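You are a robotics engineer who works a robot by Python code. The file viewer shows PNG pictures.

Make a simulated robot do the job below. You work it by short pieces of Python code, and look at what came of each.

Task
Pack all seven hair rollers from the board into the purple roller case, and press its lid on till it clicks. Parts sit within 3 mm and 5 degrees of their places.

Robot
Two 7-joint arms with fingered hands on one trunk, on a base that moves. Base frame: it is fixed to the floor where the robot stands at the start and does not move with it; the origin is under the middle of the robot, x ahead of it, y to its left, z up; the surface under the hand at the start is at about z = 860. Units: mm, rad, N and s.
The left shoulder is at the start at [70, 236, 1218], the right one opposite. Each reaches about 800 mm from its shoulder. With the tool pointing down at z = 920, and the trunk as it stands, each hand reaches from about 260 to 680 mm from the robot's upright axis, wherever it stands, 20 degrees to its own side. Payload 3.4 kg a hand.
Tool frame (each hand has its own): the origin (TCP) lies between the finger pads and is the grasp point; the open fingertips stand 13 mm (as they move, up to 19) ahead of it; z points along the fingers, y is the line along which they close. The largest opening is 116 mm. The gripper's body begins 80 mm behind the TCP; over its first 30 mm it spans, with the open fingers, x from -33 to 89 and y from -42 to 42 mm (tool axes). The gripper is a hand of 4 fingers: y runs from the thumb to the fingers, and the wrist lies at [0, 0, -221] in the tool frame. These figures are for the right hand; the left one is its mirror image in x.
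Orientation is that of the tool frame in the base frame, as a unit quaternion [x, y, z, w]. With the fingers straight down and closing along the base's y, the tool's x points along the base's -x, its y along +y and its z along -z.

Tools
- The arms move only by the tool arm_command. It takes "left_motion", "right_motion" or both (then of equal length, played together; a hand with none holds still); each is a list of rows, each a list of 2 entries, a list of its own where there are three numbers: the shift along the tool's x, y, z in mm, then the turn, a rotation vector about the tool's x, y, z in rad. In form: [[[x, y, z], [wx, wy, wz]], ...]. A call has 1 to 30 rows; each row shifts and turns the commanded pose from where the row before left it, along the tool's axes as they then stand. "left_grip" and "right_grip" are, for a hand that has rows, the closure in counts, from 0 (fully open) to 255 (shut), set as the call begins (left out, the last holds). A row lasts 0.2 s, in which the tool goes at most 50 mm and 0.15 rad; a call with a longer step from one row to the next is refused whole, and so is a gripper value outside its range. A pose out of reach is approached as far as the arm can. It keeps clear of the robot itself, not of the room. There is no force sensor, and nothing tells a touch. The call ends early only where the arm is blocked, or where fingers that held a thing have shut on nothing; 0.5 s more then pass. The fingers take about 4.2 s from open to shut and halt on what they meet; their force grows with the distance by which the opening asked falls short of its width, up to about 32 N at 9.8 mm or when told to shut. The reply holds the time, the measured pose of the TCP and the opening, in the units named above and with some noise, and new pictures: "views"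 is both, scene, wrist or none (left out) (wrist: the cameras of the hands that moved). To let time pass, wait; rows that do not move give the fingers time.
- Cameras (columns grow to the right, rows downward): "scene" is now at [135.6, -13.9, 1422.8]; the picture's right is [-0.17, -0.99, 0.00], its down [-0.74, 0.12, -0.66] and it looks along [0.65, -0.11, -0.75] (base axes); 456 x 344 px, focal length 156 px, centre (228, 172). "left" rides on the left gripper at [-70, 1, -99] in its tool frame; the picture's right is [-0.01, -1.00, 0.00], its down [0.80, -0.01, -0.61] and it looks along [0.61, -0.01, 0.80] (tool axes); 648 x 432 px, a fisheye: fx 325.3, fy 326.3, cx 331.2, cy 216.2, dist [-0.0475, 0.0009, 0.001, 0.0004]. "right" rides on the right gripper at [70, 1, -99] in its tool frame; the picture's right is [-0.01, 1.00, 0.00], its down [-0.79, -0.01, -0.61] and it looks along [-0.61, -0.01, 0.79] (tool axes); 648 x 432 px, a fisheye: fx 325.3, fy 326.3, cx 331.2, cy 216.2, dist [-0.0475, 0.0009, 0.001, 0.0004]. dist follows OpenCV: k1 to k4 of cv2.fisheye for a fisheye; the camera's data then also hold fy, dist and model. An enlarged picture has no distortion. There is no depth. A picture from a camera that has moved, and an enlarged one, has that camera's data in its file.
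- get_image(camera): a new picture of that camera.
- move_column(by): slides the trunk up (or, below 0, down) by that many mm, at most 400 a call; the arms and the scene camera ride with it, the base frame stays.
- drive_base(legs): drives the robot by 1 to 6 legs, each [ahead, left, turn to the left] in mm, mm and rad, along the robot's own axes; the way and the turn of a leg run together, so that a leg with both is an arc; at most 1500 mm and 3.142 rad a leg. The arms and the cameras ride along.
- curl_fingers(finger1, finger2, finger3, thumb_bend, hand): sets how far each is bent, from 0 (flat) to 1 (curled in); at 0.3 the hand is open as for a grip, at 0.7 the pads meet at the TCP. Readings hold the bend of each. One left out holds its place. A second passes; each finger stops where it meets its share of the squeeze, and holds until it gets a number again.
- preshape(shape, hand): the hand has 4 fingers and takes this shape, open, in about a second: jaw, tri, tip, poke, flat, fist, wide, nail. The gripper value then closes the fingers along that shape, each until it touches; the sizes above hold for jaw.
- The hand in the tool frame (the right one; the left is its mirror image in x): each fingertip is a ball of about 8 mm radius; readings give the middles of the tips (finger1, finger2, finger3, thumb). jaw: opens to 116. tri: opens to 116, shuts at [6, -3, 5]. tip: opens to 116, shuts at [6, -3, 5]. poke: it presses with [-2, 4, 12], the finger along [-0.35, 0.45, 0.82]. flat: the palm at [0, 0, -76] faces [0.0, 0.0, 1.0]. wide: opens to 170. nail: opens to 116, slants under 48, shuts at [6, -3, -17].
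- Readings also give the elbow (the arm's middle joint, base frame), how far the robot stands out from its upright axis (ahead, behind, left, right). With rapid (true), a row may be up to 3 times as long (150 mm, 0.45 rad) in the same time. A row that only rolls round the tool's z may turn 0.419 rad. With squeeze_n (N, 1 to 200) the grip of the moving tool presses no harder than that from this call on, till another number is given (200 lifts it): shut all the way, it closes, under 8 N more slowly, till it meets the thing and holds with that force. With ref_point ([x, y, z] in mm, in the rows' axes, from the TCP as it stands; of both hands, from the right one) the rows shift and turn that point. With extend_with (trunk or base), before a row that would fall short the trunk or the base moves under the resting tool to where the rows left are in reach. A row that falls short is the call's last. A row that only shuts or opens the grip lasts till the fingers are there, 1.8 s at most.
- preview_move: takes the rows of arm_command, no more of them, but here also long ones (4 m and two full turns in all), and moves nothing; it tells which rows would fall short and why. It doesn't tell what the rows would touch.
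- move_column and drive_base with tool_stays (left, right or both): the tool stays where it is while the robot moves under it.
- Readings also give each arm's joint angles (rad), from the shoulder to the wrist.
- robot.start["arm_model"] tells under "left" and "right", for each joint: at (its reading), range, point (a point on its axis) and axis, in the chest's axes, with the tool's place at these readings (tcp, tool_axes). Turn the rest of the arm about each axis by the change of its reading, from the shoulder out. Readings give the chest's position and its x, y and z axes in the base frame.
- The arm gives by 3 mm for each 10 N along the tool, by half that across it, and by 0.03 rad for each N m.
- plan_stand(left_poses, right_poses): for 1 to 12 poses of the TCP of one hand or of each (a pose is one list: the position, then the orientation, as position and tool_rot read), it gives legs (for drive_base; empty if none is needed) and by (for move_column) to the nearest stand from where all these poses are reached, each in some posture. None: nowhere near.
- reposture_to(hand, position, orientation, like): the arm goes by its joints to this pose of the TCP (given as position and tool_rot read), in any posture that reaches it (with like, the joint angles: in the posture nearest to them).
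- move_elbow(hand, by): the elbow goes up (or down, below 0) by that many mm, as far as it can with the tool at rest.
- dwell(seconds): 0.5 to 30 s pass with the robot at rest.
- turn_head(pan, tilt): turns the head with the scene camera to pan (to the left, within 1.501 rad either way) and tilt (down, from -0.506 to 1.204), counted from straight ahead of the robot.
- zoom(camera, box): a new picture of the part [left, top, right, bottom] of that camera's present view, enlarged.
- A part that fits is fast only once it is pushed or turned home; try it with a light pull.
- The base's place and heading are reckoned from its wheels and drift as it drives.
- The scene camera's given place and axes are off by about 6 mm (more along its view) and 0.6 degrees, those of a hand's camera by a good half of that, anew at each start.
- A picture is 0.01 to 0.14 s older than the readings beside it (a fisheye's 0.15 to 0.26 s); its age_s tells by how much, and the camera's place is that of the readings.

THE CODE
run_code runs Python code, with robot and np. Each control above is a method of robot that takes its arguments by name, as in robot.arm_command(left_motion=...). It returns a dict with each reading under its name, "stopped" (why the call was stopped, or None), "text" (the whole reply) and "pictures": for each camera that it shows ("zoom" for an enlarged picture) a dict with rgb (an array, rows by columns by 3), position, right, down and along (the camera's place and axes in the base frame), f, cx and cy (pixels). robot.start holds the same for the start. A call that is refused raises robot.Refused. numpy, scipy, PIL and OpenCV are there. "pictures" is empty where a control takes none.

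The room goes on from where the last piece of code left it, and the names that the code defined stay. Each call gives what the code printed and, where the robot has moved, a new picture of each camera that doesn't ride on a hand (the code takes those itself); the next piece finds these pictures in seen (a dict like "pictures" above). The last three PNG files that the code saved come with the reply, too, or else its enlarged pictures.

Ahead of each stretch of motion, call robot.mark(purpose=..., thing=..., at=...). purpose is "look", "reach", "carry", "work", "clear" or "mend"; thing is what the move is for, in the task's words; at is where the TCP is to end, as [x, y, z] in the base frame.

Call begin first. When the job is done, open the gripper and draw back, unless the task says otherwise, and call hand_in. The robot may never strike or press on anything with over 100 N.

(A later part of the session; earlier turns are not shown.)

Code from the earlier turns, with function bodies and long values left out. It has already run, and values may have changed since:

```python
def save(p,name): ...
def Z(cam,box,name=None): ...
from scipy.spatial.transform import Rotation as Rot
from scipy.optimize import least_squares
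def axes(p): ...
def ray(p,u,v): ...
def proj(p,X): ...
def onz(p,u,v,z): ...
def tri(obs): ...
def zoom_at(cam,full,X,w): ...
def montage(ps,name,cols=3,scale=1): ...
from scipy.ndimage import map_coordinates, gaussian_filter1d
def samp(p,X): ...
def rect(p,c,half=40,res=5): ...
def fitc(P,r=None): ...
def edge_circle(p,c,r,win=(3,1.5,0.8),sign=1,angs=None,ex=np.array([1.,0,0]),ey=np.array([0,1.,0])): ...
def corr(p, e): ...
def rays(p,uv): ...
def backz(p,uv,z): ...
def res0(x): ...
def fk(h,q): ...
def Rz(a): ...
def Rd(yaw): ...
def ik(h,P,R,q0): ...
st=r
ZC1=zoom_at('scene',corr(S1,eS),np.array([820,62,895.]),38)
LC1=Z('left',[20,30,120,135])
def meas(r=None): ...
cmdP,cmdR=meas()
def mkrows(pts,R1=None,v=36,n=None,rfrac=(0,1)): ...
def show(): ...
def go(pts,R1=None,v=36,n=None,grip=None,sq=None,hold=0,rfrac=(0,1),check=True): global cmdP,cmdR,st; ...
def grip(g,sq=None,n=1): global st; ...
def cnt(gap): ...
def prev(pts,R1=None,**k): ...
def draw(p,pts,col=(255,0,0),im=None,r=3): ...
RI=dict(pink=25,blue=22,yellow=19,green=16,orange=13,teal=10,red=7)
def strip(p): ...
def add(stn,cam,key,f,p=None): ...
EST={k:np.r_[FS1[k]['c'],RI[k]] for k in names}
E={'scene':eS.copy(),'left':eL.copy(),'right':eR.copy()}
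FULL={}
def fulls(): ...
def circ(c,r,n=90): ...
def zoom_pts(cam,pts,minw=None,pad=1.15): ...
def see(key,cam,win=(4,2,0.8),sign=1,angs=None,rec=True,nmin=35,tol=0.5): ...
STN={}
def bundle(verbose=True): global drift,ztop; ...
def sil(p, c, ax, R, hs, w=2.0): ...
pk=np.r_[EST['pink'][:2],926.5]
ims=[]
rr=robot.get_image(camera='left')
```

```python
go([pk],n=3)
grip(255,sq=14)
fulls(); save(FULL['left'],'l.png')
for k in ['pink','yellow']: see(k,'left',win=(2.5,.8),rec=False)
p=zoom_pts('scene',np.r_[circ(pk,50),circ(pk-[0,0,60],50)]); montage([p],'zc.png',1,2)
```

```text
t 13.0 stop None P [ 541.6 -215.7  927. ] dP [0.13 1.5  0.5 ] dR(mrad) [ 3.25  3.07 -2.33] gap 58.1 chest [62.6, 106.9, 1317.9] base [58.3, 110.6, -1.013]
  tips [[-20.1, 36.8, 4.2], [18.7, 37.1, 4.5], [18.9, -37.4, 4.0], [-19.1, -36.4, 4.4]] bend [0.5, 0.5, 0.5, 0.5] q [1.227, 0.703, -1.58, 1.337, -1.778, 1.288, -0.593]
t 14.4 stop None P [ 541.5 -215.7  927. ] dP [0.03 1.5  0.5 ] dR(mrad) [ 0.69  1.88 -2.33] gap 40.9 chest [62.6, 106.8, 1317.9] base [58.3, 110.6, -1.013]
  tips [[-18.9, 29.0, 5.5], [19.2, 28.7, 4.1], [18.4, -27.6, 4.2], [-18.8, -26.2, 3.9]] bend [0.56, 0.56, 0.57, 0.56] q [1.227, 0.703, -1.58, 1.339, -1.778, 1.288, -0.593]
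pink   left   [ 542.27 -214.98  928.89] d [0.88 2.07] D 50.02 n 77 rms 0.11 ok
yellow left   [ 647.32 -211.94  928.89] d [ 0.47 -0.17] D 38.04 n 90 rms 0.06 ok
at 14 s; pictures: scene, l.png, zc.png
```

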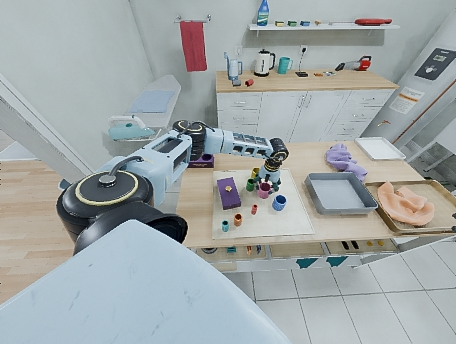

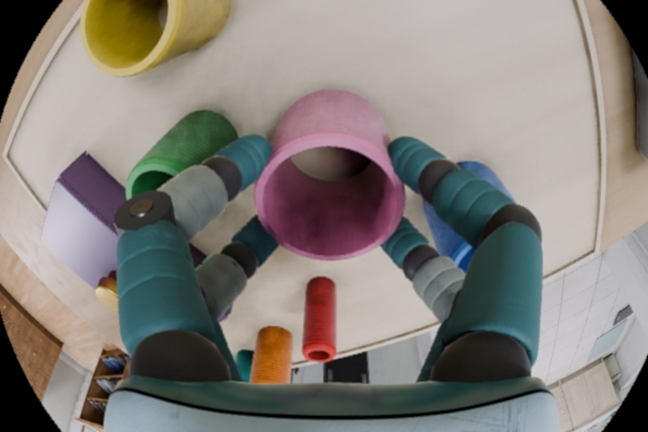

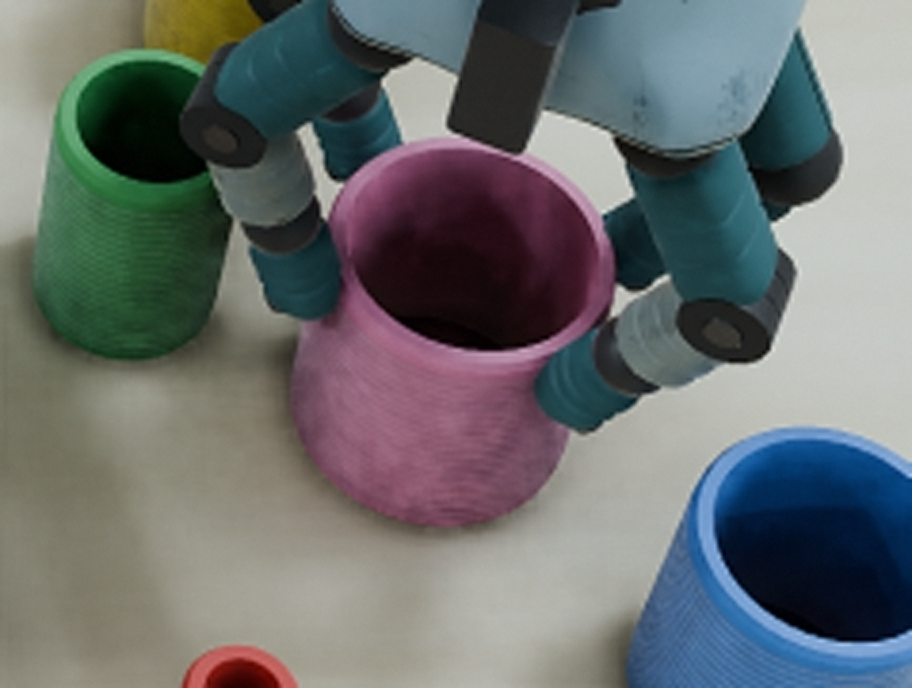

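```python
see('yellow','left',win=(1.5,.8))
cmdP=cmdP+[0.1,1.5,0.5]; cmdR=Rot.from_rotvec(np.array([1.2,1.7,-2.3])/1000).as_matrix()@cmdR
EST['wellL']=np.array([830,89,912,32.]); EST['wellR']=np.array([815.5,20.5,912,29.])
ims=[]
for p,cam,angs in ((ZC1,'scene',np.arange(100,290,3)),(LC1,'left',np.arange(130,310,3))):
    pc=corr(p,E[cam]+STN[(6.8,cam)]); im=None
    for k in ('wellL','wellR'):
        f=edge_circle(pc,EST[k][:3],EST[k][3],win=(3,1.5,.6),angs=angs); print(k,cam,f['c'],f['r'],f['n'],f['rms'])
        f=edge_circle(pc,f['c'],f['r'],win=(1,.6)); print('   ',f['c'],f['r'],f['n'],f['rms'])
        im=draw(pc,backz(pc,f['uv'],912),(255,255,255),im,r=.7); add(6.8,cam,k,f,p)
    ims.append(im)
montage(ims,'zc.png',2,1.5); bundle()
```

```text
yellow left   [ 647.32 -211.94  928.89] d [ 0.46 -0.17] D 38.03 n 90 rms 0.06 ok
wellL scene [832.51  88.31 912.  ] 32.02377534998182 61 0.1575872558920975
    [832.62  88.3  912.  ] 32.09423651145086 87 0.16510308293523024
wellR scene [817.55  19.59 912.  ] 29.09509811622261 59 0.16948805343748355
    [817.59  19.6  912.  ] 29.108560465767113 81 0.15233421676404496
wellL left [832.73  85.98 912.  ] 31.918767980552992 52 0.15228704973556326
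    [832.69  85.88 912.  ] 31.857308759878883 74 0.17827578759851778
wellR left [817.64  17.35 912.  ] 28.881716927504172 60 0.17107717559205451
    [817.68  17.34 912.  ] 28.924197555792354 86 0.17972609577849297
scene [16.28 10.28  9.35] [0.83 1.75 6.31] sd [1.09 1.79 1.84] [1.24 1.59 1.69]
left [ 1.62 -2.72 -4.49] [0.02 0.04 0.34] sd [1.09 1.62 1.85] [1.15 1.48 1.72]
z [928.92 908.96 912.  ] [ 1.96  2.03 30.  ] rms 0.37060802742413085
{'blue': [464.01, -255.91, 928.92, 22.03], 'green': [587.4, -163.1, 928.92, 16.0], 'orange': [429.02, -55.21, 928.92, 13.02], 'pink': [541.67, -217.25, 928.92, 25.02], 'pink0': [566.62, -285.6, 928.92, 24.93], 'red': [458.28, -136.87, 928.92, 7.03], 'teal': [415.62, 0.87, 928.92, 10.01], 'wellL': [836.25, 88.33, 908.96, 32.18], 'wellR': [821.09, 19.24, 908.96, 29.2], 'yellow': [647.13, -211.99, 928.92, 19.01]}
at 14 s; pictures: zc.png
```

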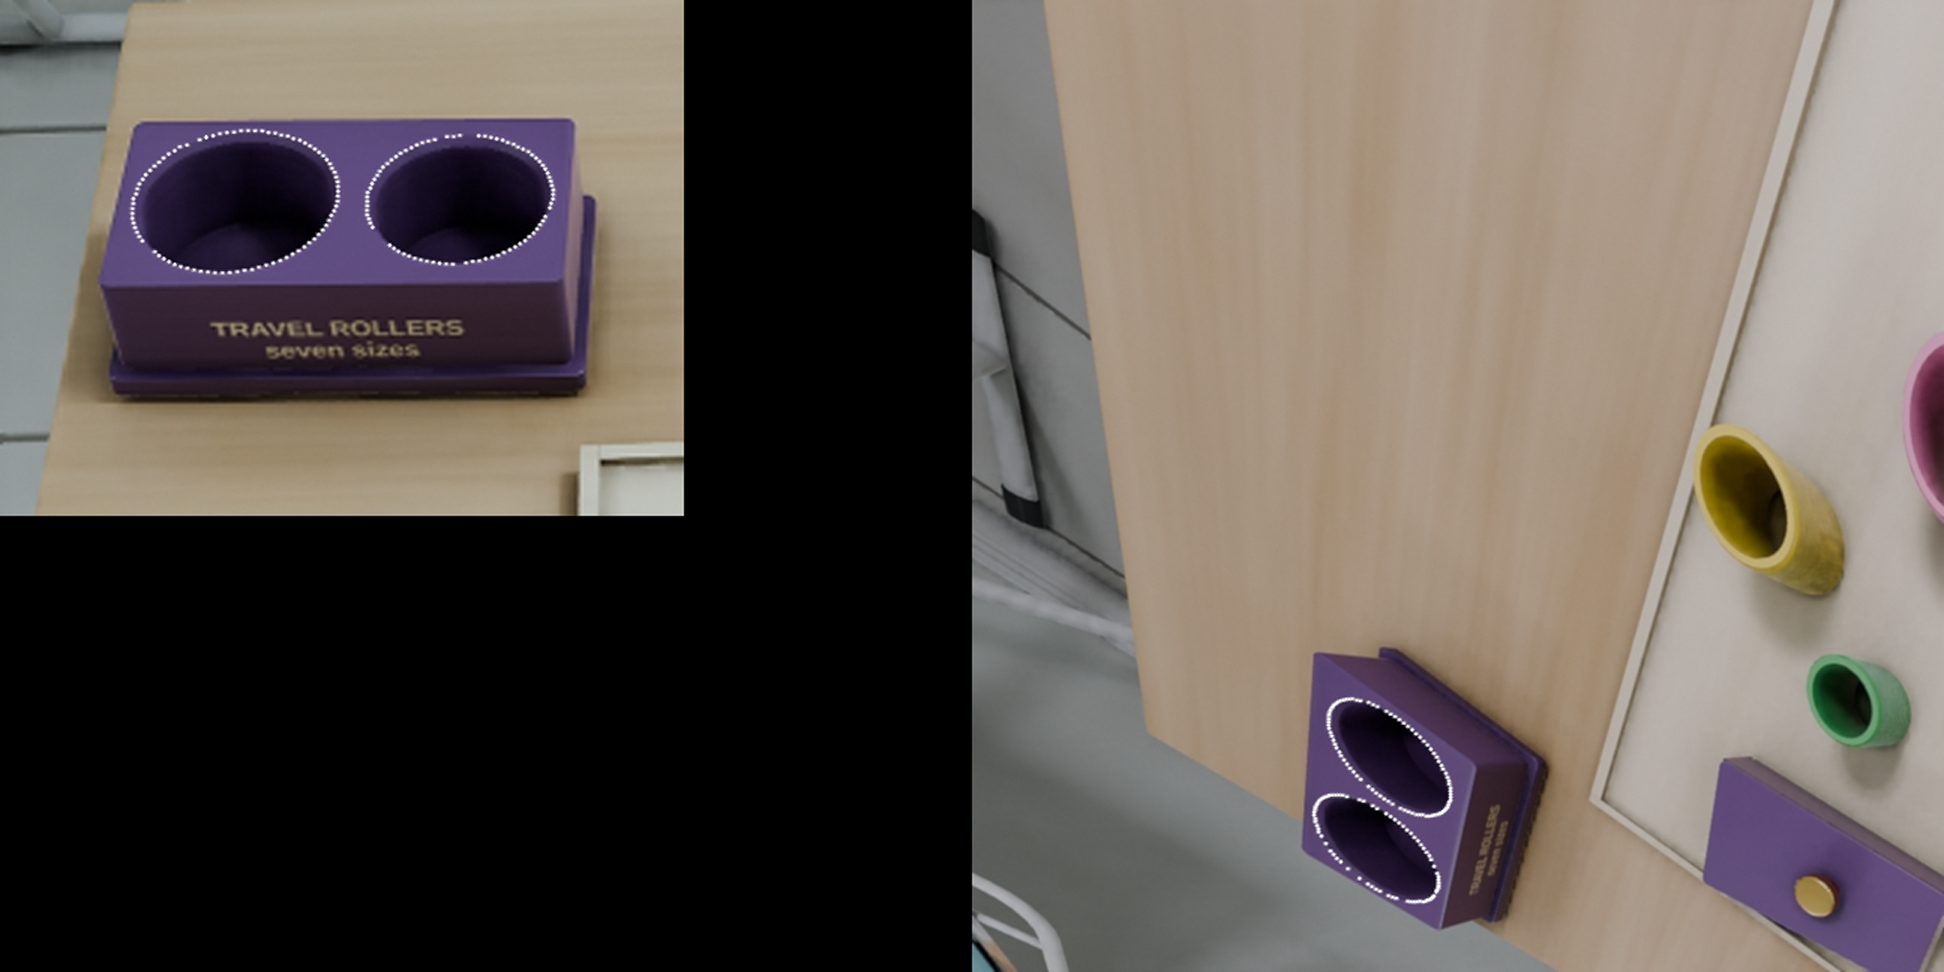

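```python
pc=corr(ZC1,E['scene']+STN[(6.8,'scene')])
for k in ('wellL','wellR'):
    c=EST[k][:3]; out=[]
    for a_ in (10,20,30,40):
        d=np.array([np.cos(np.radians(a_)),np.sin(np.radians(a_)),0]); hs=np.arange(25,55,.1)
        I=samp(pc,c+d*(EST[k][3]-2)-hs[:,None]*np.array([0,0,1])); g=gaussian_filter1d(I,10,axis=0,order=1).sum(-1); out.append(hs[g.argmax()])
    print(k,'depth',np.array(out))
w=EST['wellL'][:2]
prev([[*pk[:2],1030],[*w,1020],[*w,926]],Rd(-0.3))
path=prev([[*pk[:2],990],[*(pk[:2]+[5,5]),1015],[*(w-[25,25]),1012],[*w,984]],Rd(-0.3),rfrac=(.12,.95)); print(path)
```

```text
wellL depth [38.1 38.  53.6 49.3]
wellR depth [53.7 51.5 47.5 42.5]
every row is in reach
left fingertips at the last pose, as now bent (base frame): [[862.0, 110.0, 921.0], [825.0, 121.0, 922.0], [809.0, 67.0, 922.0], [845.0, 57.0, 922.0]]
every row is in reach
left fingertips at the last pose, as now bent (base frame): [[862.0, 110.0, 979.0], [825.0, 121.0, 980.0], [809.0, 67.0, 980.0], [845.0, 57.0, 980.0]]
[[ 541.57 -215.79  931.05]
 [ 541.59 -216.03  943.21]
 [ 541.79 -216.25  963.47]
 [ 542.79 -215.77  991.81]
 [ 558.91 -199.21 1009.07]
 [ 582.32 -174.87 1011.76]
 [ 605.79 -150.46 1012.97]
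 [ 629.27 -126.04 1013.52]
 [ 652.75 -101.61 1013.66]
 [ 676.22  -77.18 1013.53]
 [ 699.7   -52.76 1013.08]
 [ 723.18  -28.35 1012.09]
 [ 746.66   -3.98 1010.4 ]
 [ 770.1    20.33 1007.71]
 [ 793.47   44.5  1003.51]
 [ 812.84   64.46  997.97]
 [ 826.31   78.27  991.82]
 [ 833.92   85.98  986.34]
 [ 836.25   88.33  984.  ]]
at 14 s; pictures: scene
```

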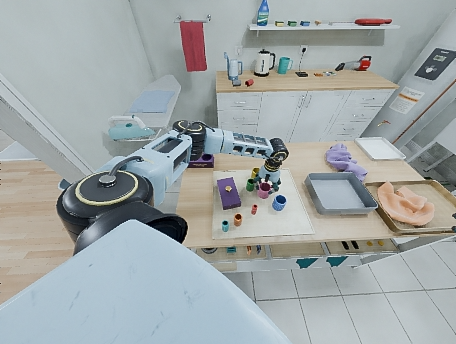

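```python
robot.mark(purpose='carry',thing='pink hair roller',at=[float(w[0]),float(w[1]),927.])
go([[*pk[:2],995],[*(pk[:2]+[5,5]),1022],[*(w-[25,25]),1012],[*w,984]],Rd(-0.3),rfrac=(.12,.95),hold=2)
fulls(); save(FULL['left'],'l.png')
P,R=meas()
pts=np.r_[circ(P,36),circ(EST['wellL'],42),circ(EST['wellR'],40)]
ps=zoom_pts('scene',pts,pad=1.05); pl=zoom_pts('left',pts,pad=1.05)
montage([ps,pl],'zc.png',2,1.5)
```

```text
t 19.8 stop None P [834.4  88.7 983.8] dP [-1.85  0.37 -0.2 ] dR(mrad) [ 3.66 -2.57  0.93] gap 41.3 chest [64.3, 109.4, 1319.3] base [58.3, 110.6, -1.013]
  tips [[-19.0, 28.8, 4.5], [19.2, 28.7, 4.1], [18.4, -27.6, 4.2], [-18.8, -26.2, 3.9]] bend [0.56, 0.56, 0.56, 0.56] q [1.192, 1.258, -1.443, 0.822, -1.497, 1.316, -1.312]
at 20 s; pictures: scene, l.png, zc.png
```

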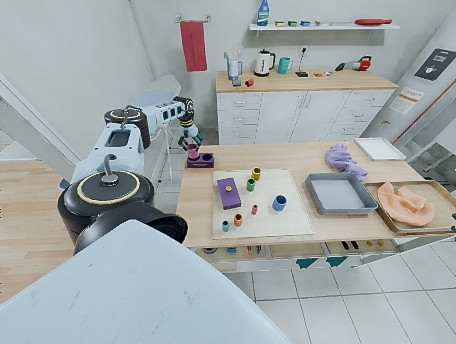

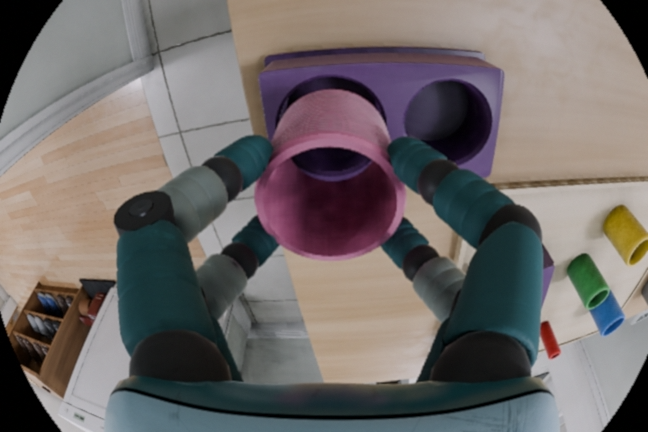

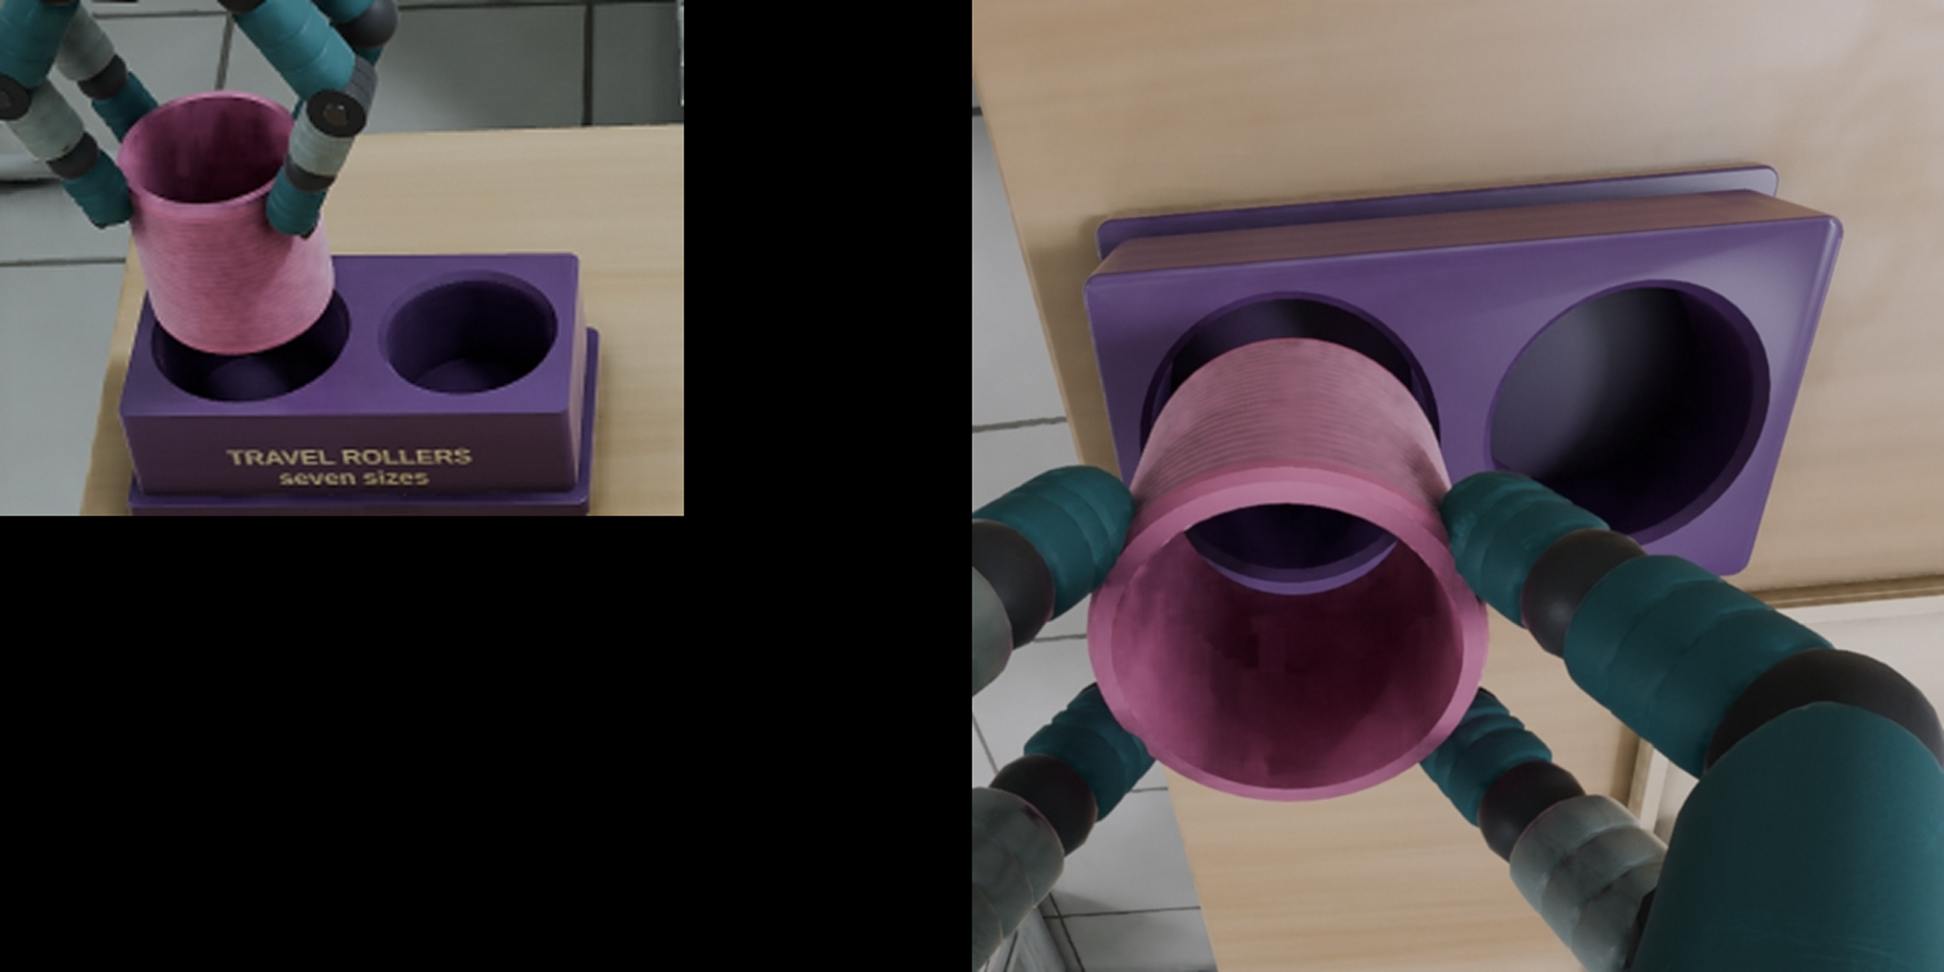

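```python
def samp_uv(p,uv):
    im=p['rgb'].astype(float); sh=uv.shape[:-1]; uv=uv.reshape(-1,2)
    return np.stack([map_coordinates(im[...,c],[uv[:,1]-0.5,uv[:,0]-0.5],order=1,cval=np.nan) for c in range(3)],-1).reshape(sh+(3,))
def roller_model(x,ri,o):
    c=x[:3]; ax=np.array([x[3],x[4],-1.]); ax/=np.linalg.norm(ax); ro=ri+4.2
    d=o-c; hz=-(d@ax); d=d+ax*hz; D=np.linalg.norm(d); d/=D; t=np.cross(ax,d)
    X=[];N=[];G=[]
    def dirv(a): return np.cos(a)*d+np.sin(a)*t
    for a in np.radians(np.arange(0,360,5)): X.append(c+ri*dirv(a)); N.append(dirv(a+np.pi/2)); G.append(0)
    a0=np.arccos(ro/D)
    for sg in (1,-1):
        for h in np.arange(16,56,2): X.append(c+ax*h+ro*dirv(sg*a0)); N.append(ax); G.append(1)
    for a in np.linspace(-a0*.85,a0*.85,30): X.append(c+ax*HB+RB(ri)*dirv(a)); N.append(dirv(a+np.pi/2)); G.append(2)
    for a in np.radians(np.arange(100,261,4)):
        q=c+ax*60+ri*dirv(a); top=q+(o-q)*60/(hz+60)
        if np.linalg.norm(top-c)<ri-2: X.append(q); N.append(dirv(a+np.pi/2)); G.append(3)
    return np.array(X),np.array(N),np.array(G)
HB=59.2; RB=lambda ri: ri+4.0
def find_edges(p,X,Tn,w):
    uv=proj(p,X); tv=proj(p,X+Tn*0.1)-uv; tv/=np.linalg.norm(tv,axis=1)[:,None]; n=np.c_[-tv[:,1],tv[:,0]]
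    sc=p['f']/np.mean((X-p['position'])@p['along']); wp=max(w*sc,1.5)
    ss=np.arange(-wp-3,wp+3,0.2); I=samp_uv(p,uv[:,None]+n[:,None]*ss[None,:,None])
    g=np.nan_to_num(np.linalg.norm(gaussian_filter1d(I,4,axis=1,order=1),axis=-1))
    pk_=(g>=np.roll(g,1,1))&(g>=np.roll(g,-1,1))&(abs(ss)<=wp)
    sco=np.sqrt(g)*pk_*np.exp(-0.5*(ss/wp/0.8)**2); j=sco.argmax(1); ok=(g[np.arange(len(j)),j]>0.45)&(sco.max(1)>0)
    return uv+n*ss[j][:,None],n,ok,sc
def fit_model(model,x,ps,wins=(2.5,1.5,0.8,0.5),wts=None,prior=None):
    x=np.array(x,float); wts=wts or [1]*len(ps)
    for w in wins:
        M=[model(x,p['position']) for p in ps]; ed=[find_edges(p,m[0],m[1],w) for p,m in zip(ps,M)]
        x0=x.copy()
        # linearise
        def r_of(xx):
            out=[]
            for p,e,m0,wt in zip(ps,ed,M,wts):
                m=model(xx,p['position'])
                if len(m[0])!=len(m0[0]): m=m0
                out.append((((proj(p,m[0])-e[0])*e[1]).sum(1)/e[3])[e[2]]*wt)
            return np.concatenate(out)
        r0=r_of(x0); J=np.stack([(r_of(x0+1e-5*np.eye(len(x))[i])-r0)/1e-5 for i in range(len(x))],1)
        fun=(lambda d:r0+J@d) if prior is None else (lambda d:np.r_[r0+J@d,prior(x0+d)])
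        s=least_squares(fun,np.zeros(len(x)),loss='soft_l1',f_scale=w/6,x_scale='jac')
        s=least_squares(fun,s.x,loss='cauchy',f_scale=max(.08,w/8),x_scale='jac'); x=x0+s.x
    ims=[];rep=[]
    for p in ps:
        X,Tn,G=model(x,p['position']); e=find_edges(p,X,Tn,wins[-1]); r_=((proj(p,X)-e[0])*e[1]).sum(1)/e[3]; good=e[2]&(abs(r_)<.3)
        rep.append({int(g):(int((good&(G==g)).sum()),int((G==g).sum()),round(float(np.median(r_[good&(G==g)])),2) if (good&(G==g)).any() else None) for g in np.unique(G)})
        im=draw(p,X[good],(0,255,0),r=.8); ims.append(draw(p,X[~good],(255,0,0),im,r=.8) if (~good).any() else im)
    return x,ims,rep
def cam_of(p,cam): return corr(p,E[cam]+STN.get((st['clock'],cam),0))
def held(k,x0=None,off=(0,0,-2),cams=('left','scene')):
    P,R=meas(); c=P+R@np.array(off,float); x=np.r_[c,0,0] if x0 is None else x0; c=x[:3]; out={}; ims=[]
    pts=np.r_[circ(c,RI[k]+9),circ(c+[60*x[3],60*x[4],-60],RI[k]+9)]
    for cam in cams:
        p=cam_of(zoom_pts(cam,pts,pad=1.05),cam)
        xx,im,rep=fit_model(lambda x,o:roller_model(x,RI[k],o),x,[p],**({} if cam=='left' else dict(wins=(1.5,1,.7),prior=lambda y:np.repeat((y[2]-x[2])*.3,20))))
        if cam=='left': x=xx
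        print('held',cam,'top',xx[:3],'bottom',xx[:2]+60*xx[3:5],'tilt mrad',xx[3:]*1000,'in tool',R.T@(xx[:3]-P),rep); out[cam]=xx; ims+=im
    return out,ims
ims=[]
for k,cam,angs in [('wellL','left',np.r_[-70:70:3,160:200:3]),('wellR','left',np.r_[-170:90:3]),('wellL','scene',np.r_[110:290:3]),('wellR','scene',None),('yellow','left',None),('green','left',None),('yellow','scene',None),('green','scene',None),('blue','scene',None),('teal','scene',None)]:
    f,im=see(k,cam,win=(1.8,.8,.5),angs=angs)
    if k.startswith('well'): ims.append(im)
bundle()
H,im=held('pink'); montage(ims+im,'zc.png',3)
```

```text
wellL  left   [836.98  88.38 908.96] d [0.73 0.05] D 64.44 n 61 rms 0.03 ok
wellR  left   [822.06  19.55 908.96] d [0.97 0.32] D 58.38 n 87 rms 0.03 ok
wellL  scene  [836.59  88.33 908.96] d [0.34 0.01] D 64.45 n 59 rms 0.14 ok
wellR  scene  [821.51  19.16 908.96] d [ 0.42 -0.08] D 58.44 n 74 rms 0.16 ok
yellow left   [ 649.09 -210.58  928.92] d [1.95 1.41] D 37.88 n 90 rms 0.03 ok
green  left   [ 589.56 -162.05  928.92] d [2.16 1.05] D 31.77 n 90 rms 0.09 ok
yellow scene  [ 647.33 -211.98  928.92] d [0.19 0.01] D 37.96 n 90 rms 0.11 ok
green  scene  [ 587.57 -163.12  928.92] d [ 0.17 -0.02] D 32.01 n 90 rms 0.08 ok
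blue   scene  [ 463.98 -255.74  928.92] d [-0.03  0.17] D 44.00 n 90 rms 0.09 ok
teal   scene  [415.66   1.16 928.92] d [0.04 0.29] D 20.06 n 90 rms 0.07 ok
scene [16.31 10.37  9.59] [0.71 1.79 6.15] sd [0.94 1.38 1.39] [1.09 1.52 1.61]
left [ 1.79 -2.73 -3.84] [-0.01  0.11  0.32] sd [0.9  1.23 1.38] [1.11 1.45 1.68]
z [928.73 908.75 912.  ] [ 1.94  1.95 30.  ] rms 0.3596455091517143
{'blue': [464.0, -255.87, 928.73, 22.04], 'green': [587.53, -163.07, 928.73, 16.0], 'orange': [429.07, -55.02, 928.73, 13.03], 'pink': [541.73, -217.22, 928.73, 25.03], 'pink0': [566.68, -285.62, 928.73, 24.95], 'red': [458.32, -136.76, 928.73, 7.04], 'teal': [415.68, 1.1, 928.73, 10.02], 'wellL': [836.61, 88.36, 908.75, 32.26], 'wellR': [821.51, 19.31, 908.75, 29.27], 'yellow': [647.28, -211.99, 928.73, 19.03]}
held left top [835.75  88.37 985.79] bottom [836.    87.78] tilt mrad [ 4.19 -9.71] in tool [-1.39  0.09 -1.98] [{0: (66, 72, -0.0), 1: (29, 40, -0.02), 2: (30, 30, -0.17), 3: (29, 29, -0.02)}]
held scene top [836.14  88.31 985.73] bottom [836.94  87.87] tilt mrad [13.36 -7.19] in tool [-1.78  0.15 -1.93] [{0: (55, 72, -0.04), 1: (29, 40, -0.04), 2: (20, 30, -0.14)}]
at 20 s; pictures: zc.png
```

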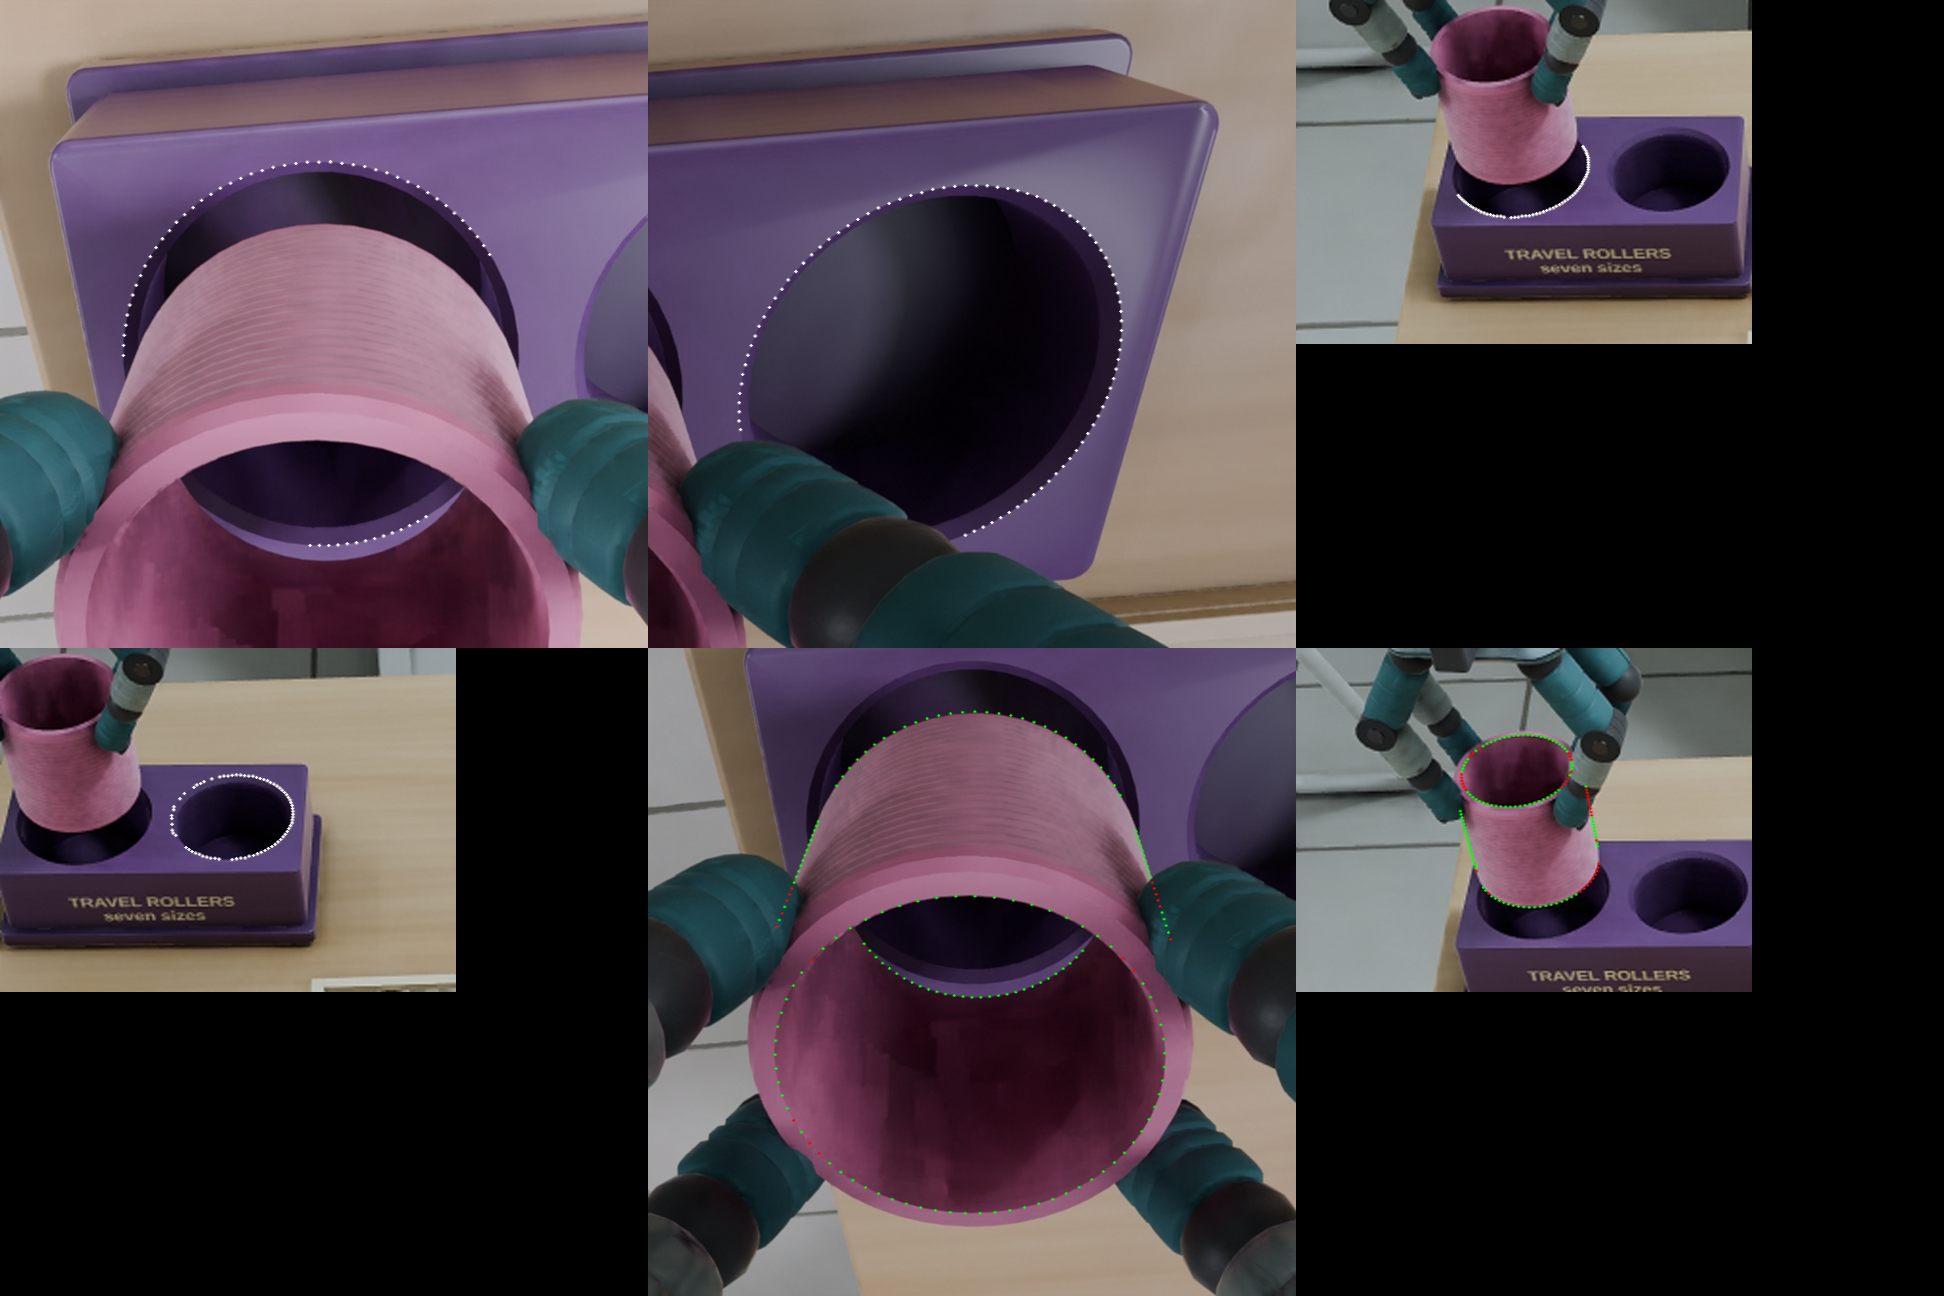

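```python
HB=58.6
tg=cmdP+[0.6,0.4,0]
go([[*tg[:2],975],[*tg[:2],965],[*tg[:2],928.5]],n=8,hold=2)
fulls()
see('wellR','left',win=(1.8,.8,.5),angs=np.r_[-170:90:3],rec=False)
H,im=held('pink'); montage(im,'zc.png',2)
```

```text
t 22.5 stop None P [836.7  89.  928.3] dP [-0.15  0.27 -0.2 ] dR(mrad) [ 3.66 -2.57  0.93] gap 41.3 chest [64.3, 109.3, 1319.3] base [58.3, 110.6, -1.013]
  tips [[-19.0, 28.8, 4.5], [19.2, 28.7, 4.1], [18.4, -27.6, 4.2], [-18.8, -26.2, 3.9]] bend [0.56, 0.56, 0.56, 0.56] q [1.075, 1.134, -1.442, 0.635, -1.431, 1.211, -1.398]
wellR  left   [821.1   20.77 908.75] d [-0.41  1.46] D 57.76 n 66 rms 0.07 ok
held left top [834.63  89.44 929.89] bottom [835.14  89.07] tilt mrad [ 8.47 -6.25] in tool [ 2.11 -0.18 -1.6 ] [{0: (66, 72, 0.01), 1: (20, 40, 0.01), 2: (12, 30, -0.06), 3: (13, 29, 0.01)}]
held scene top [834.24  88.69 929.89] bottom [832.81  90.16] tilt mrad [-23.81  24.48] in tool [ 2.26 -1.01 -1.6 ] [{0: (31, 72, 0.05), 1: (9, 40, 0.05), 2: (3, 30, -0.05)}]
at 22 s; pictures: scene, zc.png
```

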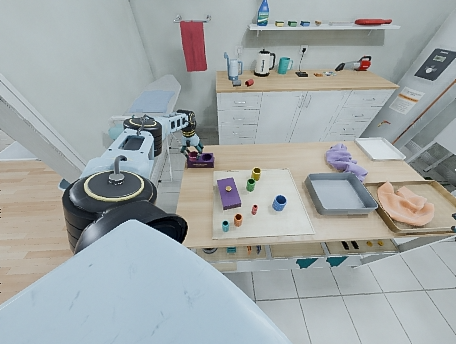

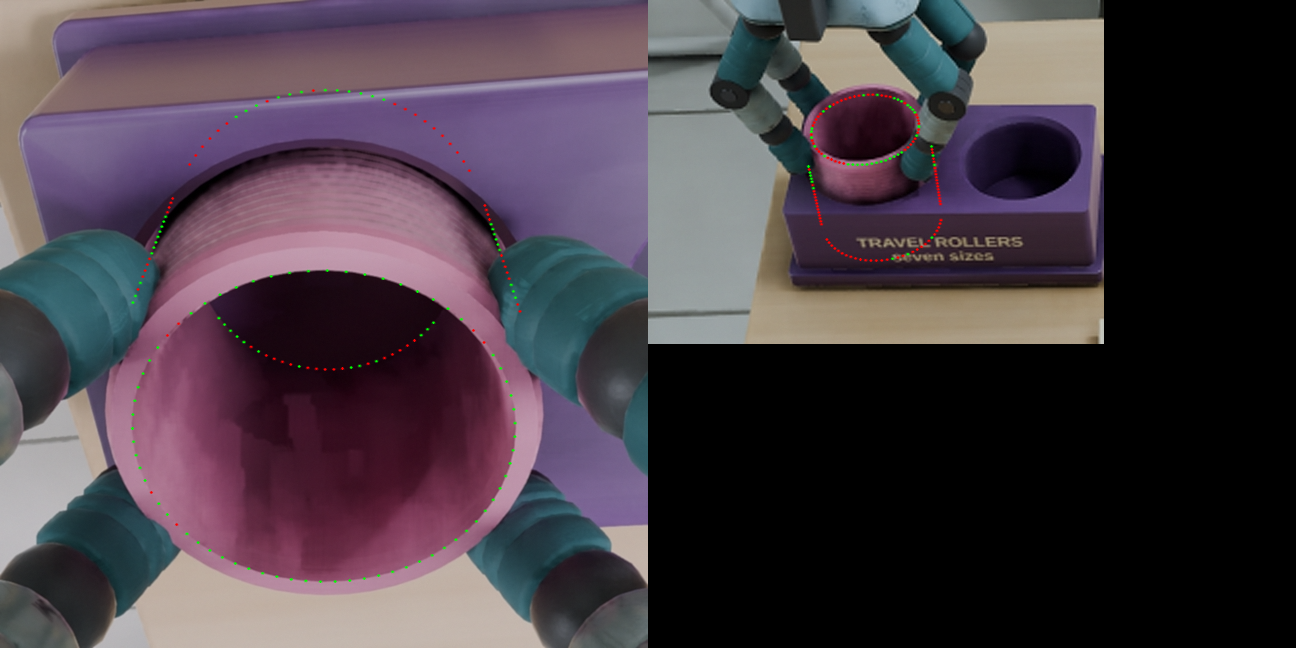

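```python
P,R=meas(); print('cam in tool',R.T@(FULL['left']['position']-P),R.T@FULL['left']['along']*1000)
print({k:v*[1e3,1e3,1e3,1,1,1] for k,v in STN.items()})
print(pl['position'],FULL['left']['position'])
robot.mark(purpose='clear',thing='pink hair roller',at=[float(tg[0]),float(tg[1]),965.])
grip(cnt(56))
fulls()
P,R=meas(); print('cam in tool',R.T@(FULL['left']['position']-P),R.T@FULL['left']['along']*1000)
see('wellR','left',win=(1.8,.8,.5),angs=np.r_[-170:90:3],rec=False)
EST['inpink']=np.r_[EST['wellL'][:2],928.7,25.03]
ims=[see('inpink',c,win=(2.5,.8),rec=False)[1] for c in ('left','scene')]; montage(ims,'zc.png',2)
```

```text
cam in tool [-68.51  -0.05 -99.31] [605.1   -5.12 796.15]
{(0, 'left'): array([-0.38, -0.03, -0.32,  0.02, -0.28,  0.17]), (0, 'right'): array([ 0.19,  0.29,  0.68, -0.01,  0.1 ,  0.02]), (0, 'scene'): array([ 0.25,  0.16, -0.42,  0.  ,  0.19, -0.11]), (6.8, 'left'): array([-0.39, -0.15, -0.19,  0.28,  0.19, -0.66]), (6.8, 'scene'): array([ 0.1 ,  0.28, -0.13, -0.17, -0.01,  0.06]), (10.5, 'left'): array([ 1.68, -0.66, -0.48, -0.37, -0.17,  0.21]), (10.5, 'scene'): array([ 0.18,  0.09,  0.77,  0.08, -0.07,  0.07]), (11.9, 'scene'): array([ 0.19, -0.02,  0.46, -0.08,  0.03, -0.16]), (14.4, 'left'): array([-0.37,  0.06, -0.09,  0.03,  0.06,  0.21]), (19.8, 'left'): array([-0.25,  0.53,  0.76,  0.04,  0.2 ,  0.  ]), (19.8, 'scene'): array([-0.27, -0.18, -0.37,  0.17, -0.1 ,  0.17])}
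[ 903.3   67.1 1083.5] [ 901.9   68.4 1027.7]
t 23.4 stop None P [836.7  89.  928.3] dP [-0.15  0.27 -0.2 ] dR(mrad) [ 3.66 -2.57  0.93] gap 55.9 chest [64.3, 109.3, 1319.3] base [58.3, 110.6, -1.013]
  tips [[-19.0, 35.0, 4.0], [19.2, 36.9, 4.1], [18.9, -35.9, 3.6], [-18.9, -36.4, 4.0]] bend [0.51, 0.51, 0.51, 0.5] q [1.075, 1.134, -1.442, 0.634, -1.431, 1.211, -1.398]
cam in tool [-68.51  -0.05 -99.21] [605.1   -5.12 796.25]
wellR  left   [820.98  20.65 908.75] d [-0.54  1.34] D 57.85 n 65 rms 0.07 ok
inpink left   [834.22  89.28 928.7 ] d [-2.39  0.92] D 50.29 n 83 rms 0.10 ok
inpink scene  [838.42  88.62 928.7 ] d [1.8  0.26] D 50.08 n 90 rms 0.15 ok
at 23 s; pictures: scene, zc.png
```

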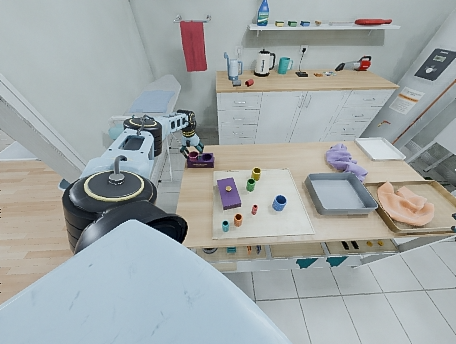

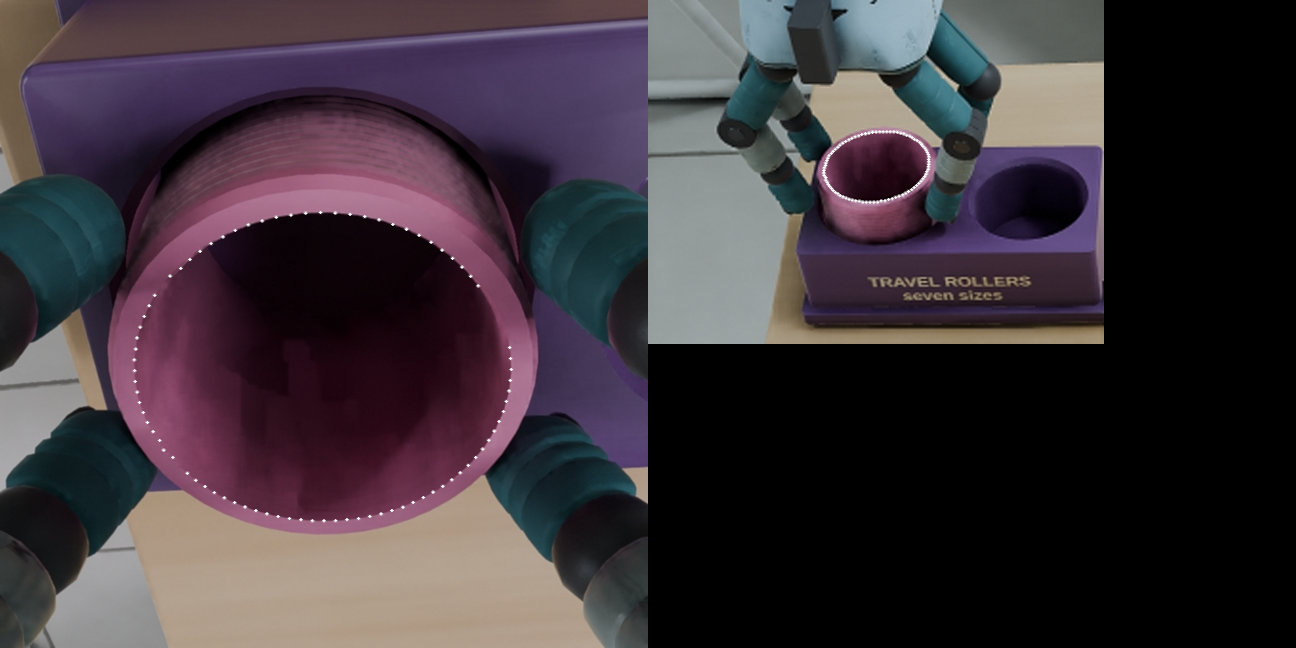

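```python
def approach(k,yaw,gap,zh=23,off=(0,0),zt=985,hold=2):
    global pk
    R1=Rd(yaw); pk=np.r_[EST[k][:2],926.5]-R1@np.array([*off,0.])
    robot.mark(purpose='reach',thing=k+' hair roller',at=pk.tolist())
    u=pk[:2]-cmdP[:2]; u/=np.linalg.norm(u)
    go([[*cmdP[:2],max(cmdP[2]+12,zt-25)],[*(cmdP[:2]+20*u),zt],[*(pk[:2]-20*u),zt-10],pk+[0,0,zh]],R1,grip=cnt(gap),hold=hold,v=44,rfrac=(.08,.95))
    fulls(); ims=[see(k,c,win=(2.5,.8),rec=False) for c in ('left','scene')]
    montage([FULL['left']]+[i[1] for i in ims],'zc.png',3)
    return ims
approach('blue',-0.6,56);
```

```text
t 28.0 stop None P [ 463.8 -256.4  950.1] dP [-0.2  -0.53  0.6 ] dR(mrad) [-0.59 -1.91  5.21] gap 56.1 chest [62.9, 106.4, 1318.1] base [58.3, 110.6, -1.013]
  tips [[-19.0, 35.0, 4.0], [19.2, 36.9, 4.1], [18.4, -35.7, 4.1], [-18.9, -36.4, 4.0]] bend [0.51, 0.51, 0.51, 0.5] q [1.271, 0.539, -1.587, 1.374, -1.798, 1.353, -0.293]
blue   left   [ 463.03 -255.73  928.73] d [-0.98  0.14] D 46.41 n 51 rms 0.17 BAD
blue   scene  [ 463.91 -255.67  928.73] d [-0.09  0.2 ] D 44.06 n 90 rms 0.09 ok
at 28 s; pictures: scene, zc.png
```

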